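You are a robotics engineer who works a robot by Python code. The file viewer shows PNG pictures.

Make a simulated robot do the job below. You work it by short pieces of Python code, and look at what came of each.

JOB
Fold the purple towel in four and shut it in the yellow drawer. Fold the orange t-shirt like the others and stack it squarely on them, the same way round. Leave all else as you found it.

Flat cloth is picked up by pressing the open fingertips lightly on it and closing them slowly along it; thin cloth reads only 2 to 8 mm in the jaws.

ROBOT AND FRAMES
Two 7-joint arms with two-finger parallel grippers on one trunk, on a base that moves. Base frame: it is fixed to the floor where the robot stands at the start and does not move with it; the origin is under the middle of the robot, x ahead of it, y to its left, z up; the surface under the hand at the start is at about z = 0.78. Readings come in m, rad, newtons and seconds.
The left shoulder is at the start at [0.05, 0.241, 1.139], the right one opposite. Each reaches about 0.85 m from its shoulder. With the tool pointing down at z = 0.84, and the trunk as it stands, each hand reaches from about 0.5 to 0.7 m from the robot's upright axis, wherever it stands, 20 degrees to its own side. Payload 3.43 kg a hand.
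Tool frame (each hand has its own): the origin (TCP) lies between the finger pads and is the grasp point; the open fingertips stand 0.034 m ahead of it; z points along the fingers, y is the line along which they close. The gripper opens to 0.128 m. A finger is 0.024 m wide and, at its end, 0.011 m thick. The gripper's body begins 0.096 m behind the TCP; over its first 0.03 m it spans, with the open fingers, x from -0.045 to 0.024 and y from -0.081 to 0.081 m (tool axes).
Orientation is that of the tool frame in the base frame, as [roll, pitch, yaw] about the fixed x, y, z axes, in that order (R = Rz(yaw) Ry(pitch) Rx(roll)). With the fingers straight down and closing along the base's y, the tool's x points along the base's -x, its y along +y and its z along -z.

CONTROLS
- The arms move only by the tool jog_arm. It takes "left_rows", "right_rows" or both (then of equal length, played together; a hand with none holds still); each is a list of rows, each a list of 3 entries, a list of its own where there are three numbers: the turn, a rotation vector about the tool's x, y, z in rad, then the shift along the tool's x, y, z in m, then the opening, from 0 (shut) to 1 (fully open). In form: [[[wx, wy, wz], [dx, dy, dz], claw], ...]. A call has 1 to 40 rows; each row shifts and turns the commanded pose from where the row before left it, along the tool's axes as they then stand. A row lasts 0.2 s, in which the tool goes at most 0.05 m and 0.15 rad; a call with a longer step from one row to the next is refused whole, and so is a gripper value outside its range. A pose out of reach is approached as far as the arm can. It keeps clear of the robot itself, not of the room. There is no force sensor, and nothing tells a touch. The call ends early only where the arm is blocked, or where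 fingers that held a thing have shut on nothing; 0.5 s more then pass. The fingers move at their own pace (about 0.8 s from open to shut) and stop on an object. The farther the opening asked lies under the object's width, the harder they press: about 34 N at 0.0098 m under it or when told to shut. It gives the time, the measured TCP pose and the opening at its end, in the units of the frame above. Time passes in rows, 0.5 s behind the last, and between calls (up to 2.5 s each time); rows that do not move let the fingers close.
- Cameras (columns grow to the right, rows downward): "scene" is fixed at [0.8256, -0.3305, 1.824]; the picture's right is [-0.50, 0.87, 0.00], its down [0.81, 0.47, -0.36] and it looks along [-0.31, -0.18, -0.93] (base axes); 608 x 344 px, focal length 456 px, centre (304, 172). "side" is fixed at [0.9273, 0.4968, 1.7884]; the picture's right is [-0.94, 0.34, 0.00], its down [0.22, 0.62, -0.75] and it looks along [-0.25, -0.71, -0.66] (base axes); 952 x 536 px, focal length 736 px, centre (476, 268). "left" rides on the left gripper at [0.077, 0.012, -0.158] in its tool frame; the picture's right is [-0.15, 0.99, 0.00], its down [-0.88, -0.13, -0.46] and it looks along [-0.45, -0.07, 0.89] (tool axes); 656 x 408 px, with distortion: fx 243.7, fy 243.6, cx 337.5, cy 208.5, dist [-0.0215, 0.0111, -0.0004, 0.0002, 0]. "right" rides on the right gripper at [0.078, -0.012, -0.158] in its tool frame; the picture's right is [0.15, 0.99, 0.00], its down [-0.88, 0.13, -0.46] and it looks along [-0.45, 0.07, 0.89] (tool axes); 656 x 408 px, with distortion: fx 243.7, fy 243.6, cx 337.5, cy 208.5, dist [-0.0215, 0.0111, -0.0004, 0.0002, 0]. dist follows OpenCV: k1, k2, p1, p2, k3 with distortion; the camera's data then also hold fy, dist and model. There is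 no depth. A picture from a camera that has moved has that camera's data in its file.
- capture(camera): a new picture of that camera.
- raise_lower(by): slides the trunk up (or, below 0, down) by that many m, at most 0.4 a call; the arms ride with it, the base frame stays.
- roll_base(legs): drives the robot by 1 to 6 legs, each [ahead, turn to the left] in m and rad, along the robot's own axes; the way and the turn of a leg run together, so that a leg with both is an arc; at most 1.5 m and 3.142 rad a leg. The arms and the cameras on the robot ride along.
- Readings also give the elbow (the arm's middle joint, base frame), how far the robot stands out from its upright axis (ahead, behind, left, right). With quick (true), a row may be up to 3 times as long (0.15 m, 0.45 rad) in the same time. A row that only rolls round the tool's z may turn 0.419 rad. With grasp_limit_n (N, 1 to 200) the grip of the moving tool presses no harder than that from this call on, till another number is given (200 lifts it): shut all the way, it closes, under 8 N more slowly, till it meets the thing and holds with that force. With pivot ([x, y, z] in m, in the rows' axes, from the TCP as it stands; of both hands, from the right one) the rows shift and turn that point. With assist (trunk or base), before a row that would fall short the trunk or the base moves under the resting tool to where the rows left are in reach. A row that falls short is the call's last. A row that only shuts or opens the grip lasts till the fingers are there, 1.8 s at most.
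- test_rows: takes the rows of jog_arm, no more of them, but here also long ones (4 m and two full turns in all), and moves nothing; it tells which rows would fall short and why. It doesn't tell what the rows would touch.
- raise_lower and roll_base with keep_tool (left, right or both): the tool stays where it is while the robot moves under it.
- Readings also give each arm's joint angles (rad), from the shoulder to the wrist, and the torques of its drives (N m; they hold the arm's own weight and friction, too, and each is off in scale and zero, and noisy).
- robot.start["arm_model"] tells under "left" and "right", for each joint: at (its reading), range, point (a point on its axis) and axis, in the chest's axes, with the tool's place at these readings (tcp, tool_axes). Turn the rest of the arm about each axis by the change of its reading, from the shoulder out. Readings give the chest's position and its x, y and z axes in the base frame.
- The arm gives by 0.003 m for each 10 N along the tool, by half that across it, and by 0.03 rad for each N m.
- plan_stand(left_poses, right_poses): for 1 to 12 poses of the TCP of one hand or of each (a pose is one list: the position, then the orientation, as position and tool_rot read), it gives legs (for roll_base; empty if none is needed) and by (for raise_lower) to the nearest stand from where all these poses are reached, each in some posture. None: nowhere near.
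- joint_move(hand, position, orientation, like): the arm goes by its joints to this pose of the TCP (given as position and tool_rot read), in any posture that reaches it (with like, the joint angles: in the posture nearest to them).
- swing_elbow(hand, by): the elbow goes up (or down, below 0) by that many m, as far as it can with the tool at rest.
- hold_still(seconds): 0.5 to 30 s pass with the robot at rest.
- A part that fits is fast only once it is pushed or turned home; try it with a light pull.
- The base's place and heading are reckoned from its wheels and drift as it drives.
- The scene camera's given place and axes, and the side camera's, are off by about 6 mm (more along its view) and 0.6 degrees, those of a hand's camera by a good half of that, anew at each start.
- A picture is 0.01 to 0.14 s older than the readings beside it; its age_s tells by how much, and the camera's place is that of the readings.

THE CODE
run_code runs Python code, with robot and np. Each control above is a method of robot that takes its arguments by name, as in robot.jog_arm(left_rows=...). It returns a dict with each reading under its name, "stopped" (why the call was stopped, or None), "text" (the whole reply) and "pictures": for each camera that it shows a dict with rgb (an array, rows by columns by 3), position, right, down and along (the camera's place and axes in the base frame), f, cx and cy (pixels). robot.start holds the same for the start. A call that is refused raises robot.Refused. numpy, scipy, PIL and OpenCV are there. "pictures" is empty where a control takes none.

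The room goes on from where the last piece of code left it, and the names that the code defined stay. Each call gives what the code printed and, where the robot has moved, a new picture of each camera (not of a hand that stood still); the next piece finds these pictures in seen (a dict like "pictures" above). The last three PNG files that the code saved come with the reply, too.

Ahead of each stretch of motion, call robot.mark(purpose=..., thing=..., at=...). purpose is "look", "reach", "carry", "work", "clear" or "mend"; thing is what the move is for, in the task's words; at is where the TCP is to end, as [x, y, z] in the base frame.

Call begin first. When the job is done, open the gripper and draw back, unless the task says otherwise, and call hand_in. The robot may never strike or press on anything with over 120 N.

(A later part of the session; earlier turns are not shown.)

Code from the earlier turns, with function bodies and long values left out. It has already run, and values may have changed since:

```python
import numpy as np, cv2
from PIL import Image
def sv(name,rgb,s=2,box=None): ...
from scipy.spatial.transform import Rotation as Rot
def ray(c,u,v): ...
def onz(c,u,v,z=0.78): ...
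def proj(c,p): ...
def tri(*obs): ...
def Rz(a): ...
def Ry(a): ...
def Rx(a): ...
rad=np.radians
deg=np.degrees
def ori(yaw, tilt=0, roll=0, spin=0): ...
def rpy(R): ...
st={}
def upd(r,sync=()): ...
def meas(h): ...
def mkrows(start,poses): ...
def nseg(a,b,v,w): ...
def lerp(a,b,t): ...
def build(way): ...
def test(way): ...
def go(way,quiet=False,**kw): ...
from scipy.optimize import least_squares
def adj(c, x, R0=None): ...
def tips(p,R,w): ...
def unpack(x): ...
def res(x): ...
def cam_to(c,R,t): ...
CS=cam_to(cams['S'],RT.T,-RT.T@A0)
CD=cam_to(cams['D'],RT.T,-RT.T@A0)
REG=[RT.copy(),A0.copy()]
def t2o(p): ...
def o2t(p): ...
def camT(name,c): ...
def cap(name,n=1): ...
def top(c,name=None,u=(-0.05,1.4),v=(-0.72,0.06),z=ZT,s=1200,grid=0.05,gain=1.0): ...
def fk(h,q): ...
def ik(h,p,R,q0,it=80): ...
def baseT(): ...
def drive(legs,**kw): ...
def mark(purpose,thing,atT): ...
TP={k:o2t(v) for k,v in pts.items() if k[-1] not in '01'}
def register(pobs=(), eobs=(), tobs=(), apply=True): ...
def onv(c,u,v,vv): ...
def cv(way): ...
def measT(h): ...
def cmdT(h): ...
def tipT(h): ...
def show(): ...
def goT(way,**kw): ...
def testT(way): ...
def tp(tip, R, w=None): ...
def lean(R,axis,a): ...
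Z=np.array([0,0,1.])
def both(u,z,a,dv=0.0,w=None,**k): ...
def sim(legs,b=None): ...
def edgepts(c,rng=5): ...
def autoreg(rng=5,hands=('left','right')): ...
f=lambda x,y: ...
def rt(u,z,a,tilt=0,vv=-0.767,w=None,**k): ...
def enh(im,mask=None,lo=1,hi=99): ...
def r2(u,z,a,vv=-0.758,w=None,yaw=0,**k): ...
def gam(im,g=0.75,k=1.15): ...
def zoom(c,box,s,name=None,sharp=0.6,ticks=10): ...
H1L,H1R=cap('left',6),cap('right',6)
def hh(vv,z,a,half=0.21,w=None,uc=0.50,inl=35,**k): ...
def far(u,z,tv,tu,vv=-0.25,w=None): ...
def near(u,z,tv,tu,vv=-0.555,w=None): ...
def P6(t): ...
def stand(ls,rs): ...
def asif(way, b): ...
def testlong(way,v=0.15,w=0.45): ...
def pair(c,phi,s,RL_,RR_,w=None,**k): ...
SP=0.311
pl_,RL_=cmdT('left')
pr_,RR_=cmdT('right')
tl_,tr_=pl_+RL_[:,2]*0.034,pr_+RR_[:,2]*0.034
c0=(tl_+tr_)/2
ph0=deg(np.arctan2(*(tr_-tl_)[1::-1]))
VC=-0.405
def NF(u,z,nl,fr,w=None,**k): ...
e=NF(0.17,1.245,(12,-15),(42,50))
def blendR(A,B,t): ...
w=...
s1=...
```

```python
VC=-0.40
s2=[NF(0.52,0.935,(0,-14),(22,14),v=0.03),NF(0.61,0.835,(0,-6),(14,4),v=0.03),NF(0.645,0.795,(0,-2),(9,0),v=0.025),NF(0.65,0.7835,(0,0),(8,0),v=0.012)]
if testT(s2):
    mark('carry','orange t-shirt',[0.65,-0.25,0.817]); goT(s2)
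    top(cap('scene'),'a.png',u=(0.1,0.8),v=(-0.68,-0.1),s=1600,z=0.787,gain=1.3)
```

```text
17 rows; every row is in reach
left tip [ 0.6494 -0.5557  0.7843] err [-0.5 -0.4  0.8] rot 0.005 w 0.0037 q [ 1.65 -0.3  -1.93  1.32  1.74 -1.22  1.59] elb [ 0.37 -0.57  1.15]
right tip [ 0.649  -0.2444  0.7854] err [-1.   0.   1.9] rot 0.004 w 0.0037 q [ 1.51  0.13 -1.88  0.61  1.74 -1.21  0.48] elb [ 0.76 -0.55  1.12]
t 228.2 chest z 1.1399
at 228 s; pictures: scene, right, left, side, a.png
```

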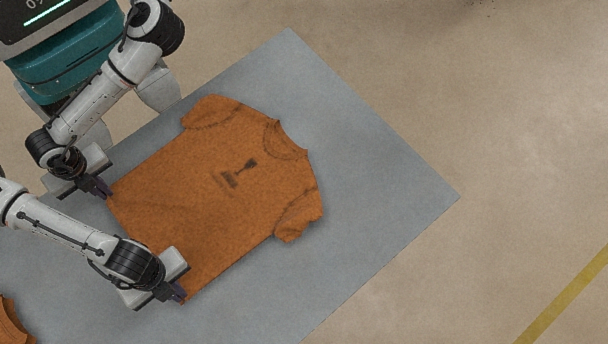

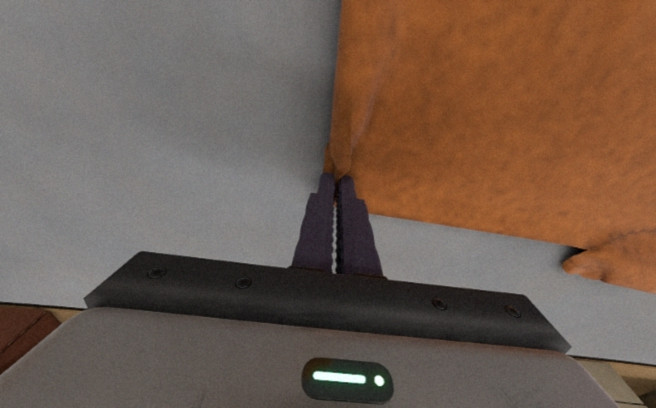

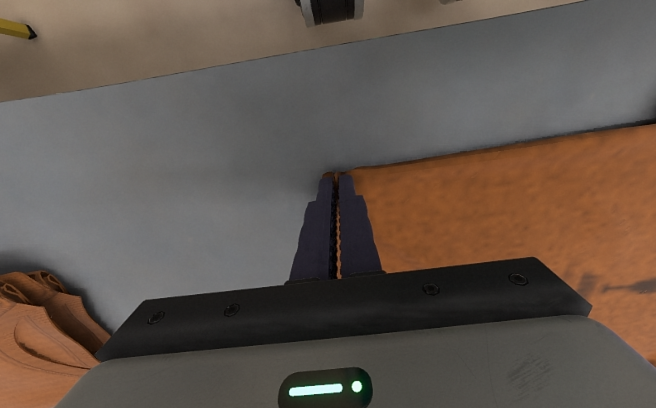

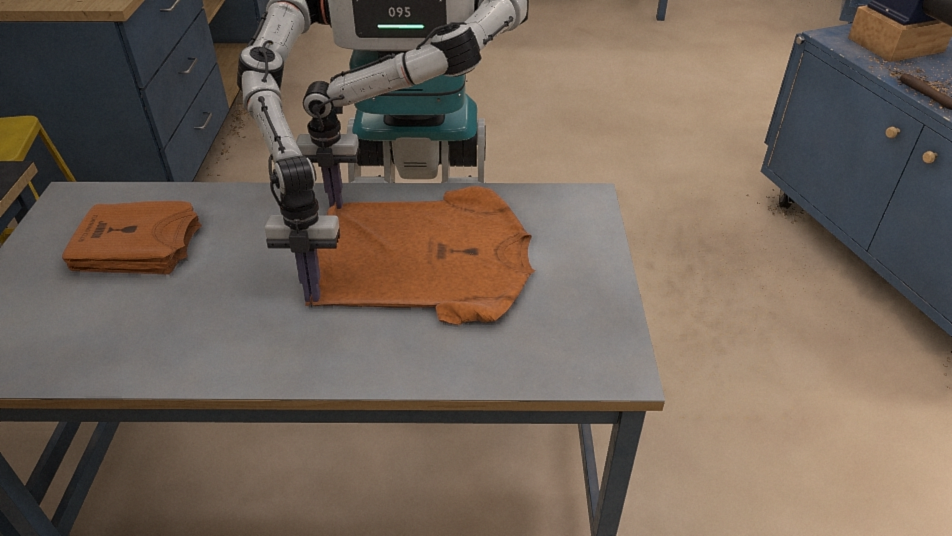

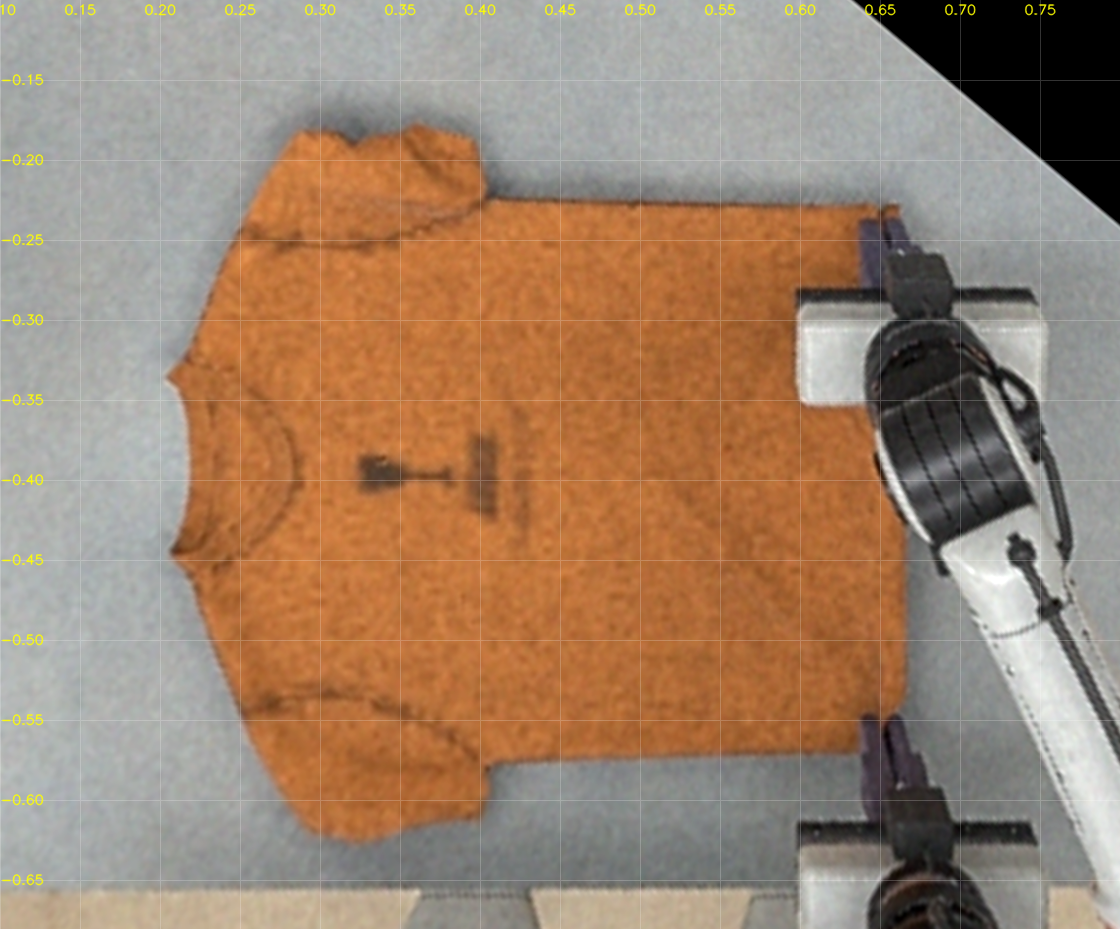

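```python
wa=[NF(0.667,0.7835,(0,0),(8,0),w=0.04,n=3),NF(0.667,0.81,(0,-2),(8,0),v=0.03)]
RT0=ori(0,0); RT1=ori(180,0)
vf=-0.495
wb=[dict(left=tp([0.50,-0.55,0.87],ori(55,5),0.04),right=tp([0.70,-0.36,0.87],ori(125,5),0.04)),dict(left=tp([0.256,vf,0.825],RT0,0.04),right=tp([0.655,vf,0.825],RT1,0.04))]
if testT(wa+wb):
    mark('clear','orange t-shirt',[0.667,-0.25,0.845]); goT(wa,quiet=True)
    mark('reach','orange t-shirt',[0.655,vf,0.859]); goT(wb)
    autoreg(4)
    top(cap('scene',3),'a.png',u=(0.1,0.8),v=(-0.68,-0.1),s=1600,z=0.786,gain=1.3)
    D5=cap('side',4)
    a=top(D5,None,u=(0.9,1.25),v=(-0.6,-0.28),s=2400,z=0.817,gain=1.3,grid=0.025); b=top(H1R,None,u=(0.9,1.25),v=(-0.6,-0.28),s=2400,z=0.817,gain=1.3,grid=0.025)
    Image.fromarray(np.hstack([a,b])).save('b.png')
```

```text
16 rows; every row is in reach
left tip [ 0.2537 -0.4956  0.8256] err [-2.4 -0.6  0.6] rot 0.005 w 0.0396 q [ 1.42  0.97 -1.54  1.98  1.46 -1.52 -0.57] elb [ 0.01 -0.67  1.11]
right tip [ 0.6558 -0.4948  0.8252] err [0.8 0.1 0.2] rot 0.003 w 0.0396 q [ 1.74  0.69 -1.92  1.93  1.6  -1.3  -0.35] elb [ 0.92 -0.61  1.17]
t 233.3 chest z 1.1407
autoreg {'BC': 23} shift [-1.102  -0.0009] -0.17 base [-0.6081 -0.9158] 89.8
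at 233 s; pictures: scene, right, left, side, a.png, b.png
```

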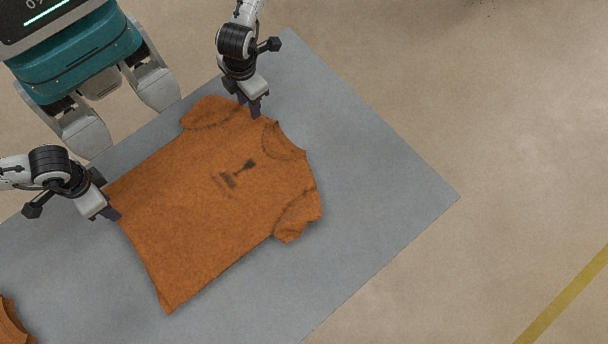

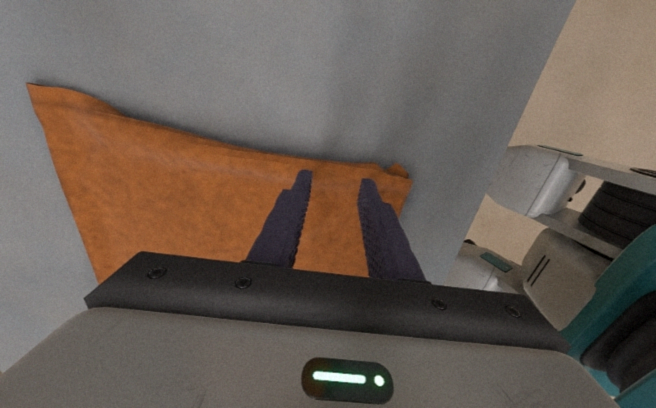

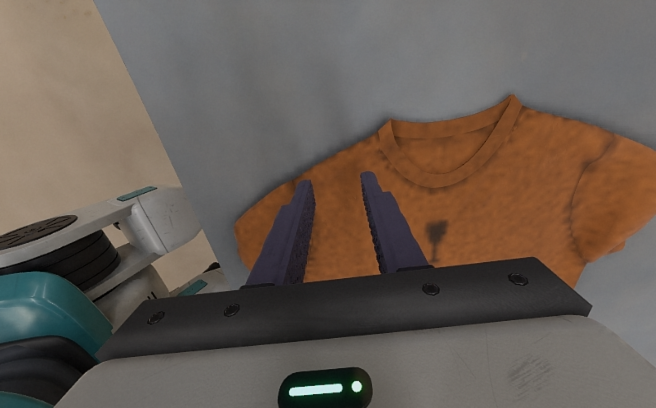

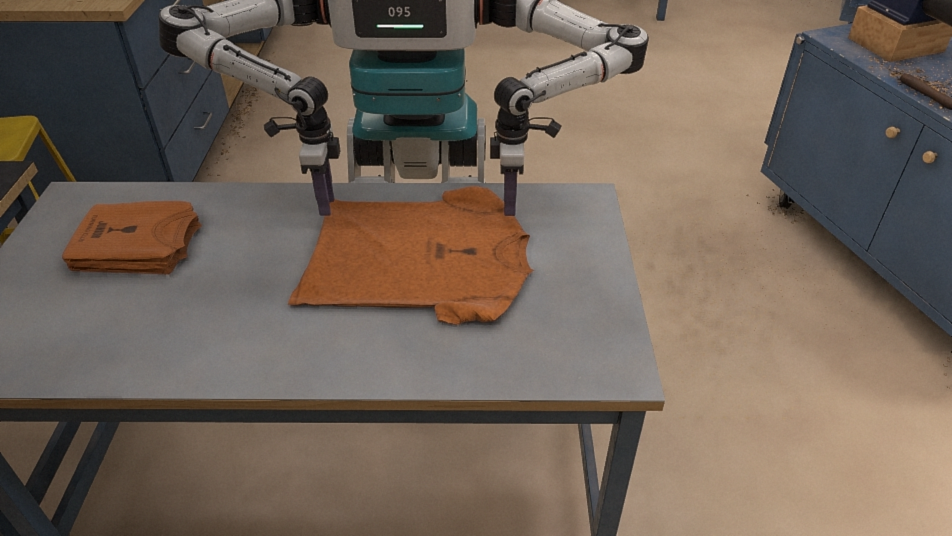

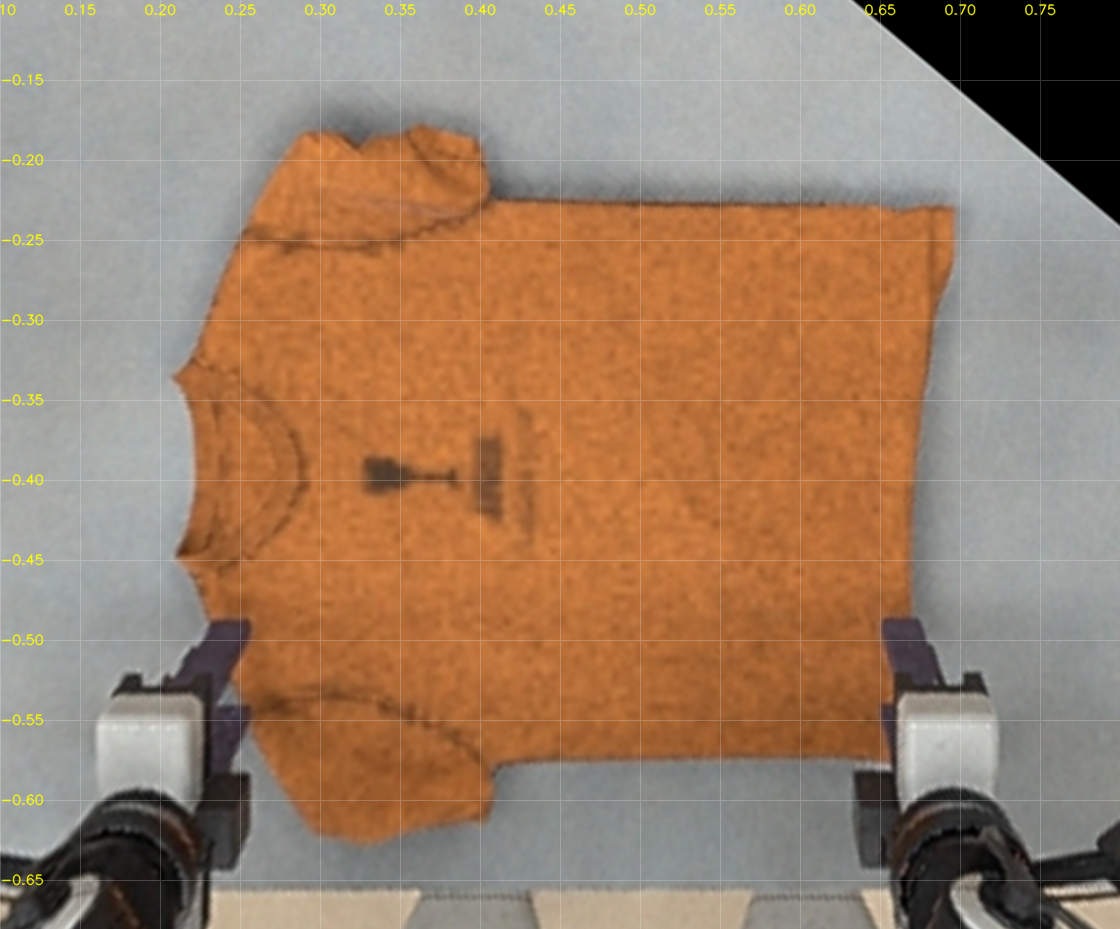

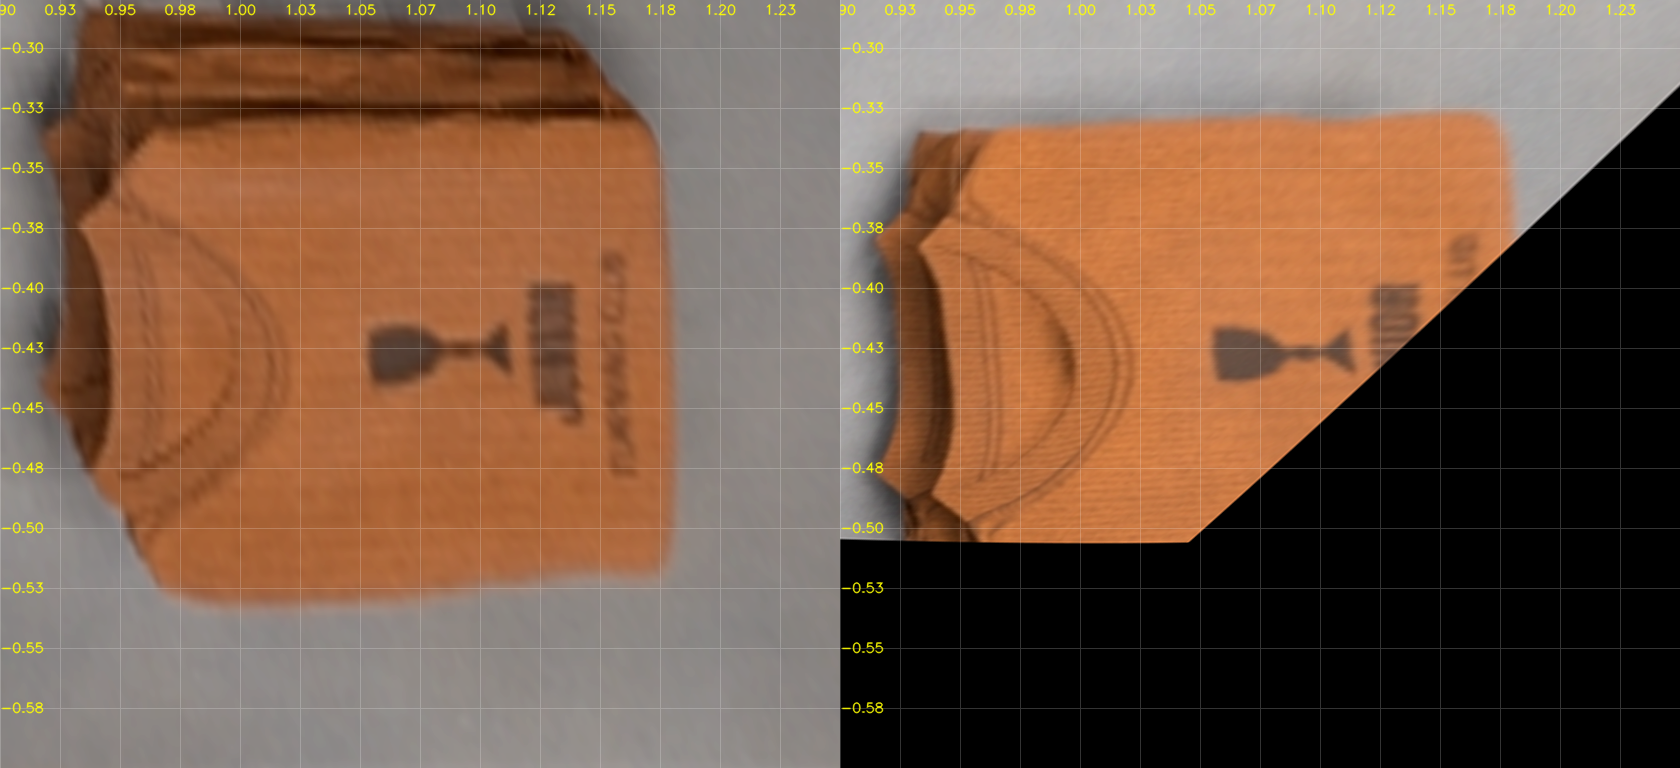

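```python
b=baseT(); REG[1]=REG[1]-REG[0]@np.array([0.4938-b[0],0,0]); print(baseT())
def autoreg(rng=5,hands=('left','right'),tobs=()):
    e=[]
    for h in hands: e+=edgepts(cap(h,2),rng)
    b=np.r_[baseT()[:2],0]
    def tf(x): R=Rz(x[2]); return R,b-R@b+np.r_[x[:2],0]
    rays=[(ray(c,u,v),k,c['f']) for c,u,v,k in e]
    def res(x):
        R,t=tf(x); r=[]
        for (o,d),k,f in rays:
            o=R@o+t; d=R@d; n=np.cross(TP[k[0]]-o,TP[k[1]]-o); r.append(n@d/np.linalg.norm(n)*f/3)
        for c,u,v,h,i in tobs: r+=list(proj(c,R@o2t(tips(*meas(h),st[h+'_width'])[i])+t)[0]-[u,v])
        return np.r_[r,x/np.array([0.05,0.05,0.05])]
    x=least_squares(res,np.zeros(3),loss='soft_l1').x; R,t=tf(x); R0,t0=REG; rr=res(x)[len(rays):-3]; REG[0]=R0@R.T; REG[1]=t0-R0@R.T@t
    import collections; bb=baseT(); print('reg',dict(collections.Counter(k[3] for k in e)),'shift',x[:2],round(deg(x[2]),2),'base',np.round(bb[:2],4),round(deg(bb[2]),2),np.round(rr,1))
for h in('left','right'):
    t=np.array([o2t(p) for p in tips(*meas(h),st[h+'_width'])]); print(h,proj(CS,t),proj(CD,t))
cr=cap('right',4); zoom(cr,(280,120,460,240),8,'a.png'); zoom(D5,(280,185,345,315),8,'b.png')
S5=cap('scene',3); a=zoom(S5,(85,180,135,230),12); b=zoom(S5,(230,85,280,135),12); c=zoom(D5,(485,185,535,235),12); Image.fromarray(np.hstack([a,b,c])).save('c.png')
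```

```text
(np.float64(0.4937999999999994), np.float64(-0.9157954308131023), np.float64(1.5673015990935344))
left [[244.6684 103.4139]
 [256.7589 116.9441]] [[509.2981 201.9607]
 [509.8446 215.3774]]
right [[117.4775 217.9847]
 [106.1211 201.9671]] [[324.5019 214.7141]
 [328.2229 201.3642]]
at 233 s; pictures: a.png, b.png, c.png
```

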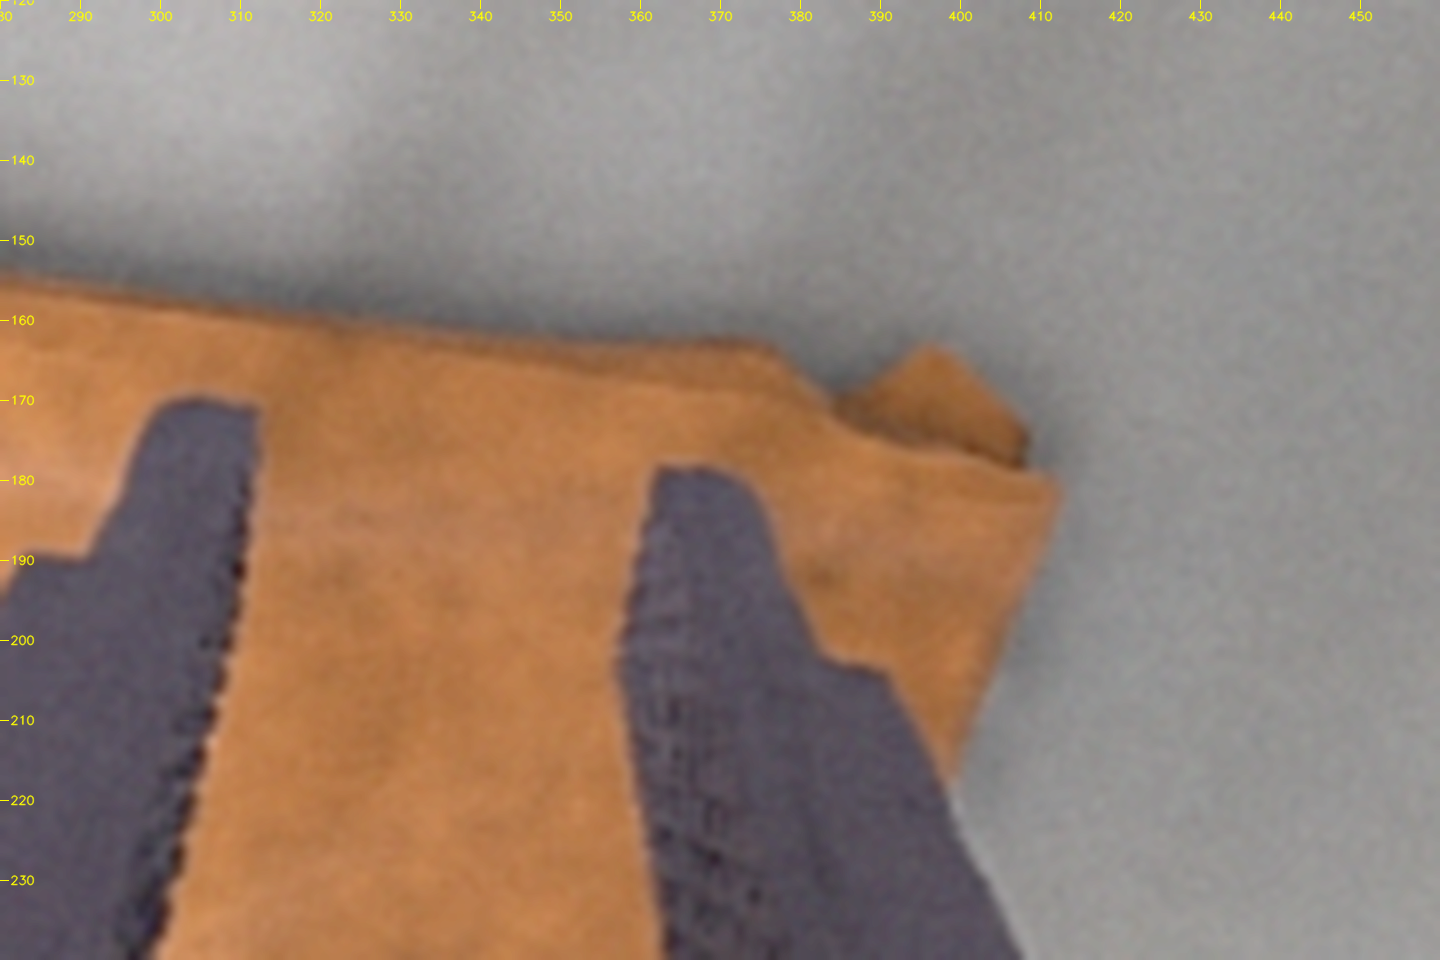

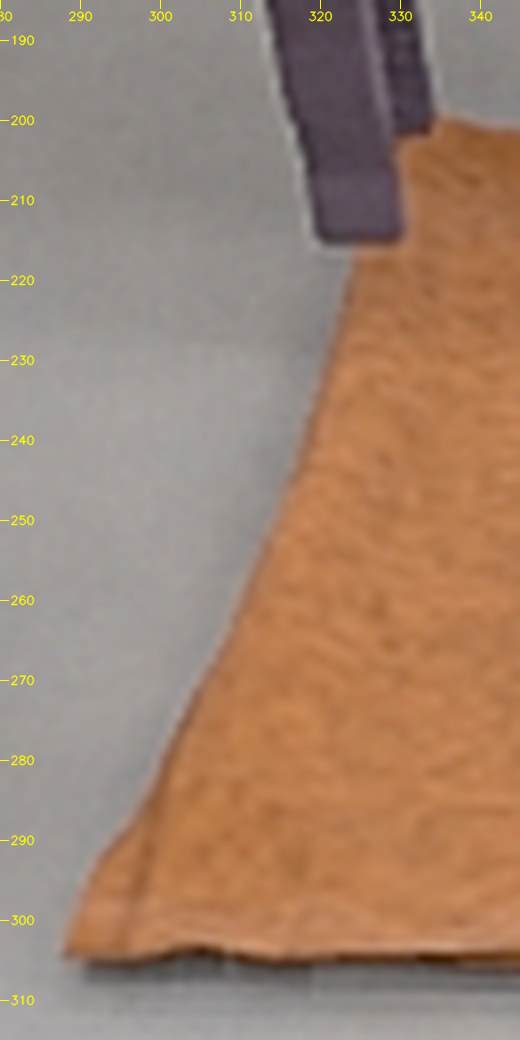

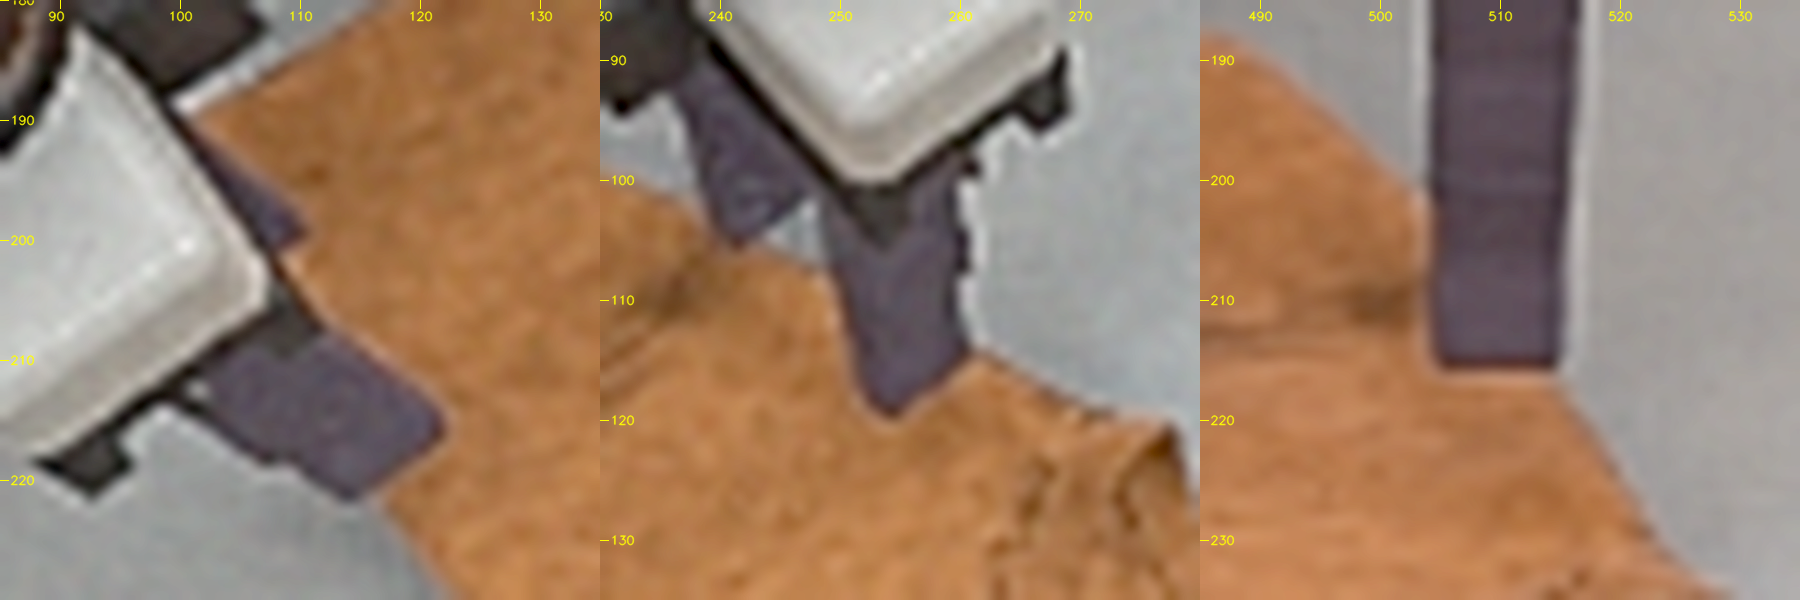

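```python
gm=np.array([0.612,-0.47,0]); RM=ori(90,0)
w=[dict(right=tp(gm+Z*0.80,RM,0.04),w=0.145),dict(right=tp(gm+Z*0.7805,RM),v=0.012),dict(right=(None,None,0),n=3)]
w2=[dict(right=tp(gm+Z*0.84+[-0.012,0,0],lean(RM,[0,-1,0],15)),v=0.02)]
if testT(w+w2):
    mark('mend','orange t-shirt',gm+Z*0.817); goT(w)
    if st['right_width']>0.002:
        mark('mend','orange t-shirt',gm+Z*0.87); goT(w2)
    zoom(cap('side'),(270,170,420,320),7,'a.png'); top(cap('scene'),'b.png',u=(0.1,0.8),v=(-0.68,-0.1),s=1600,z=0.786,gain=1.3)
```

```text
20 rows; every row is in reach
left tip [ 0.2549 -0.496   0.8251] err [-2.4 -0.8  0.1] rot 0.003 w 0.0396 q [ 1.42  0.97 -1.54  1.98  1.46 -1.52 -0.56] elb [ 0.01 -0.67  1.11]
right tip [ 0.6122 -0.4696  0.783 ] err [0.2 0.4 2.5] rot 0.002 w 0.003 q [ 1.65  0.5  -1.95  1.74  1.58 -1.23  1.22] elb [ 0.87 -0.58  1.15]
t 243.1 chest z 1.1402
left tip [ 0.2552 -0.4956  0.8251] err [-2.1 -0.4  0.1] rot 0.004 w 0.0396 q [ 1.42  0.97 -1.54  1.98  1.46 -1.52 -0.56] elb [ 0.01 -0.67  1.11]
right tip [ 0.6003 -0.47    0.8392] err [ 0.4 -0.1 -0.7] rot 0.005 w 0.003 q [ 1.77  0.26 -1.95  1.64  1.68 -1.49  1.32] elb [ 0.8  -0.57  1.19]
t 244.4 chest z 1.1402
at 245 s; pictures: scene, right, side, a.png, b.png
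```

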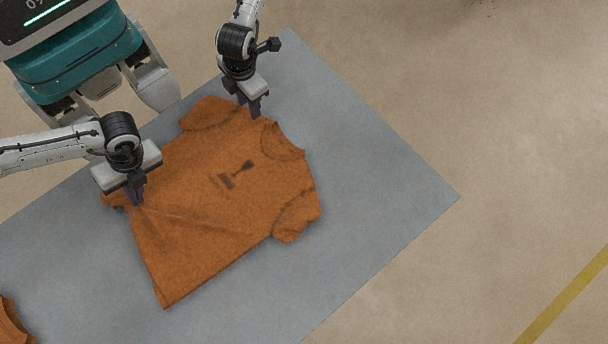

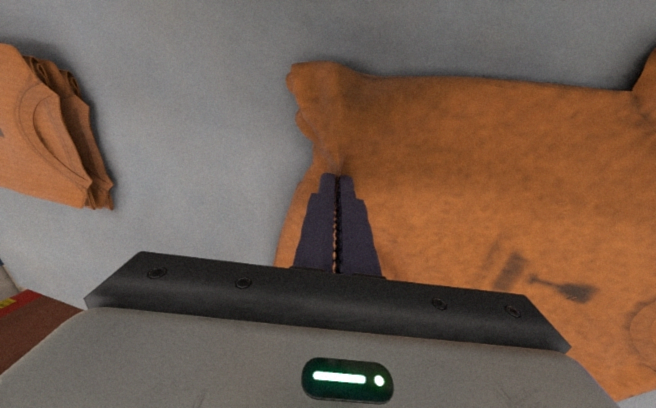

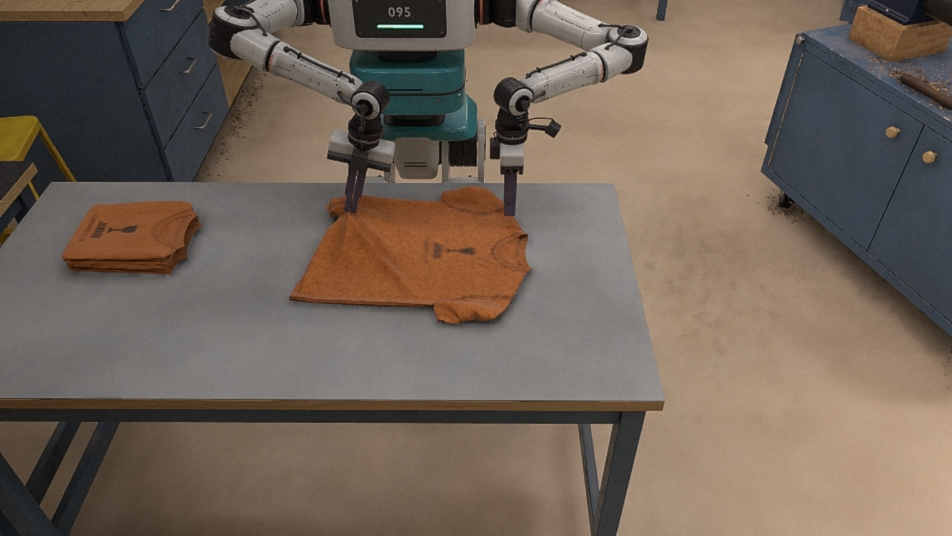

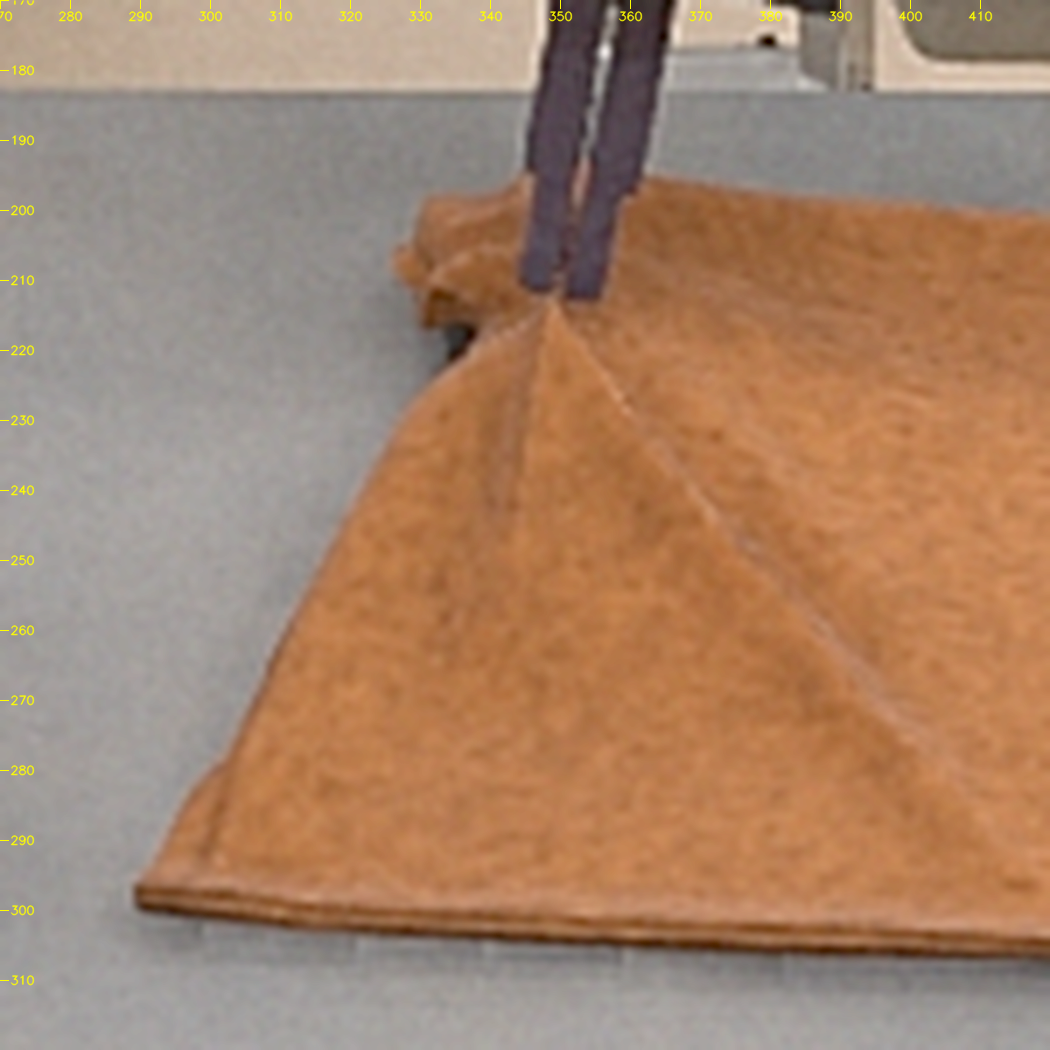

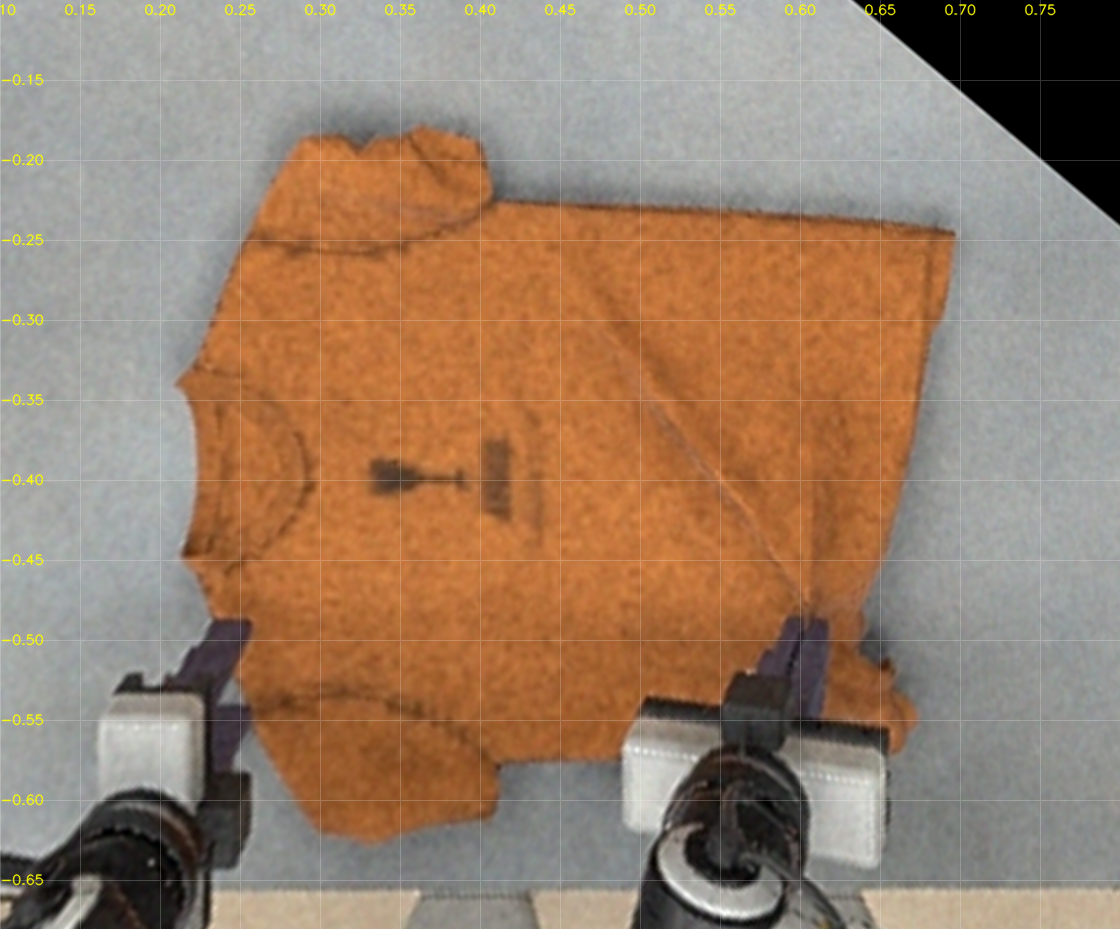

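```python
cr=cap('right',6); zoom(cr,(250,45,400,260),6,'a.png'); zoom(cap('side',6),(310,185,370,260),14,'b.png'); zoom(cap('scene',6),(90,180,180,315),8,'c.png');
```

```text
at 245 s; pictures: a.png, b.png, c.png
```

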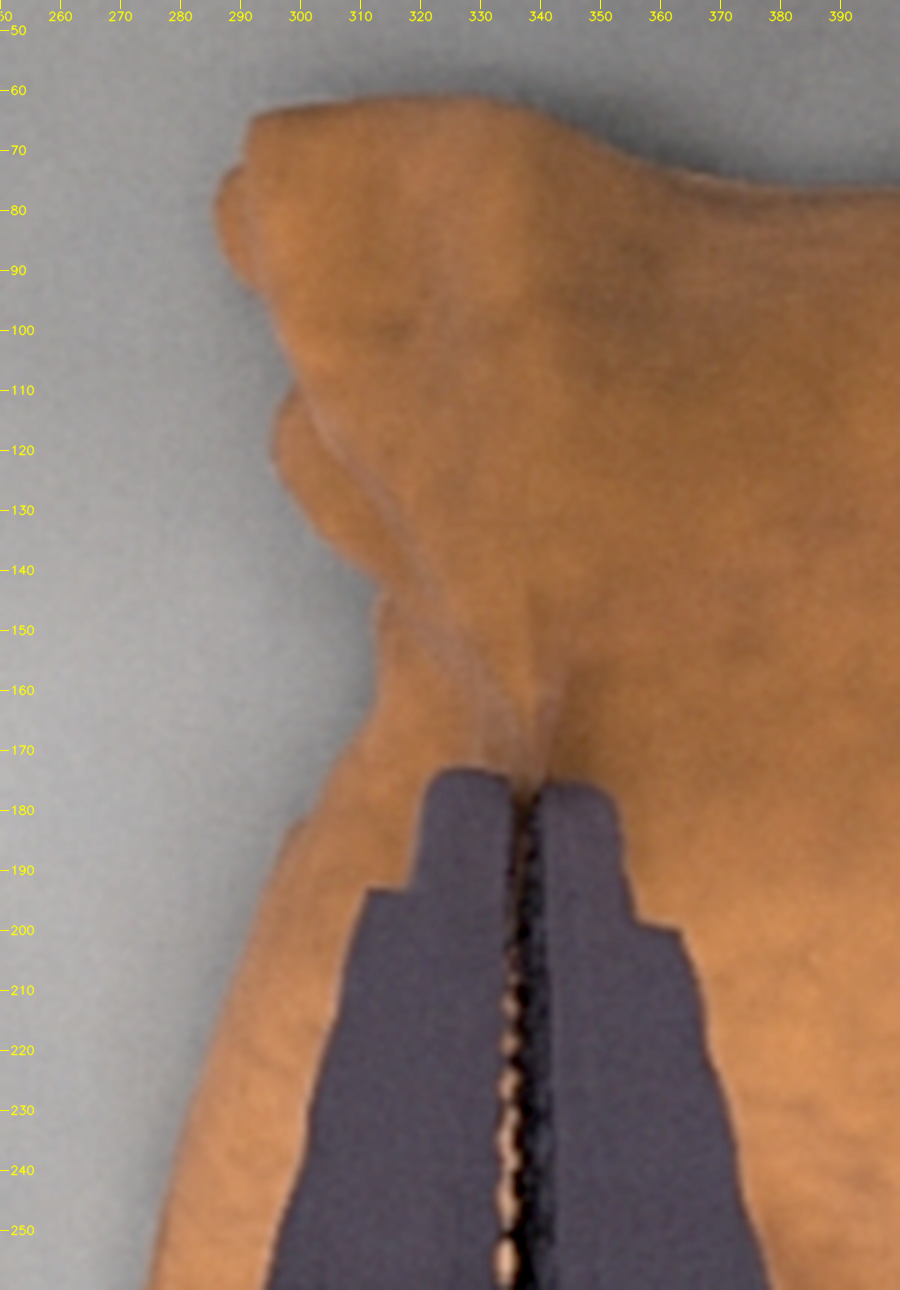

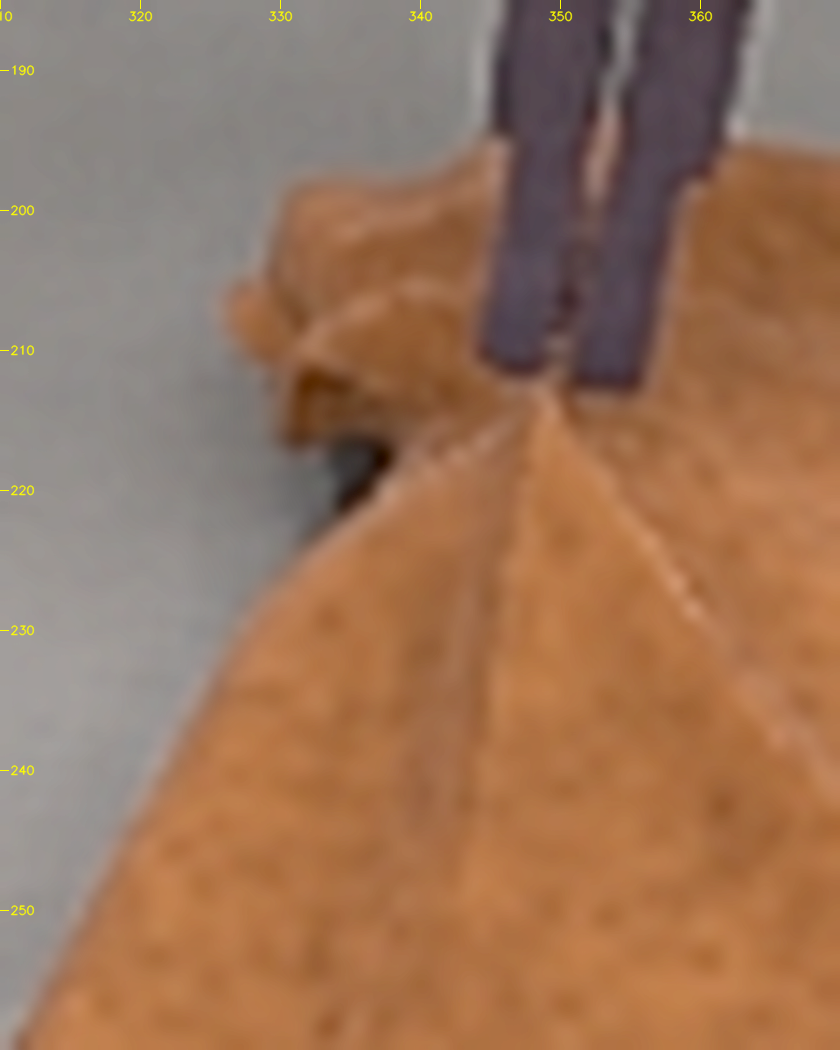

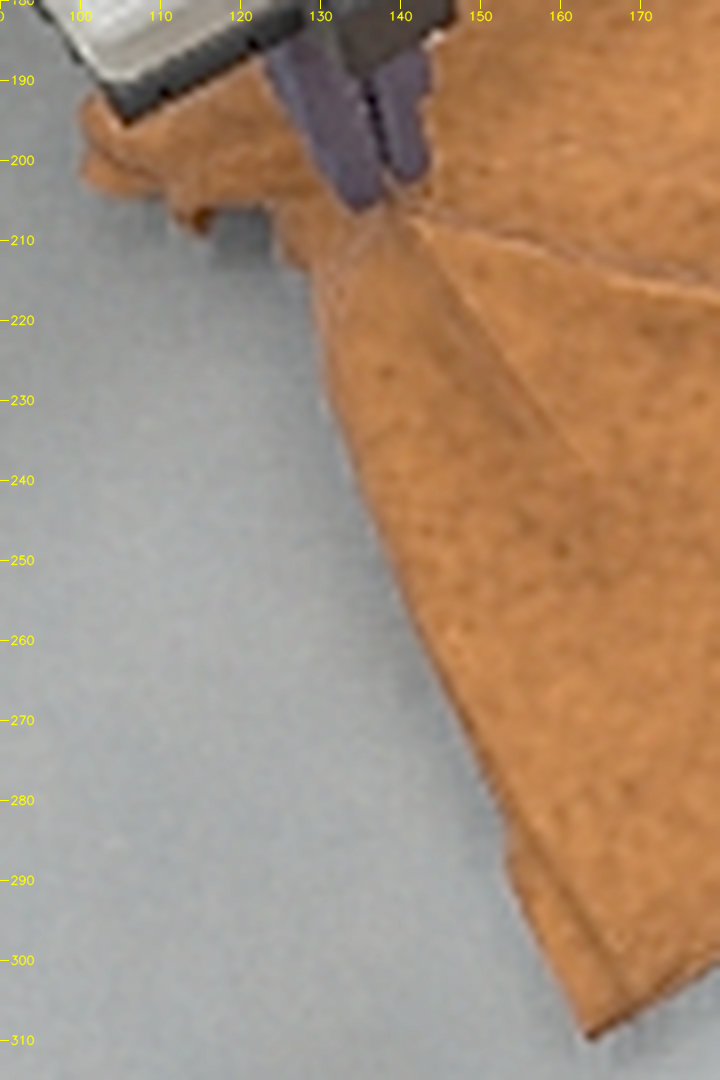

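```python
def rb(u,z,a,w=None,**k): return dict(right=tp([u,-0.465,z],lean(RM,[0,-1,0],a),w),**k)
w=[rb(0.62,0.882,20,v=0.02),rb(0.605,0.855,20,v=0.015),rb(0.578,0.828,18,v=0.015),rb(0.548,0.792,12,v=0.015)]
if testT(w):
    mark('mend','orange t-shirt',[0.54,-0.465,0.825]); goT(w)
    zoom(cap('side'),(270,170,420,320),7,'a.png'); top(cap('right'),'b.png',u=(0.4,0.8),v=(-0.62,-0.2),s=2200,z=0.786,gain=1.3)
```

```text
12 rows; every row is in reach
left tip [ 0.255  -0.4957  0.8251] err [-2.3 -0.4  0.1] rot 0.004 w 0.0396 q [ 1.42  0.97 -1.54  1.98  1.46 -1.52 -0.56] elb [ 0.01 -0.67  1.11]
right tip [ 0.5483 -0.4649  0.792 ] err [ 0.2  0.1 -0.1] rot 0.005 w 0.0026 q [ 1.67  0.12 -1.97  1.48  1.65 -1.4   1.33] elb [ 0.76 -0.56  1.16]
t 247.4 chest z 1.1406
at 248 s; pictures: scene, right, side, a.png, b.png
```

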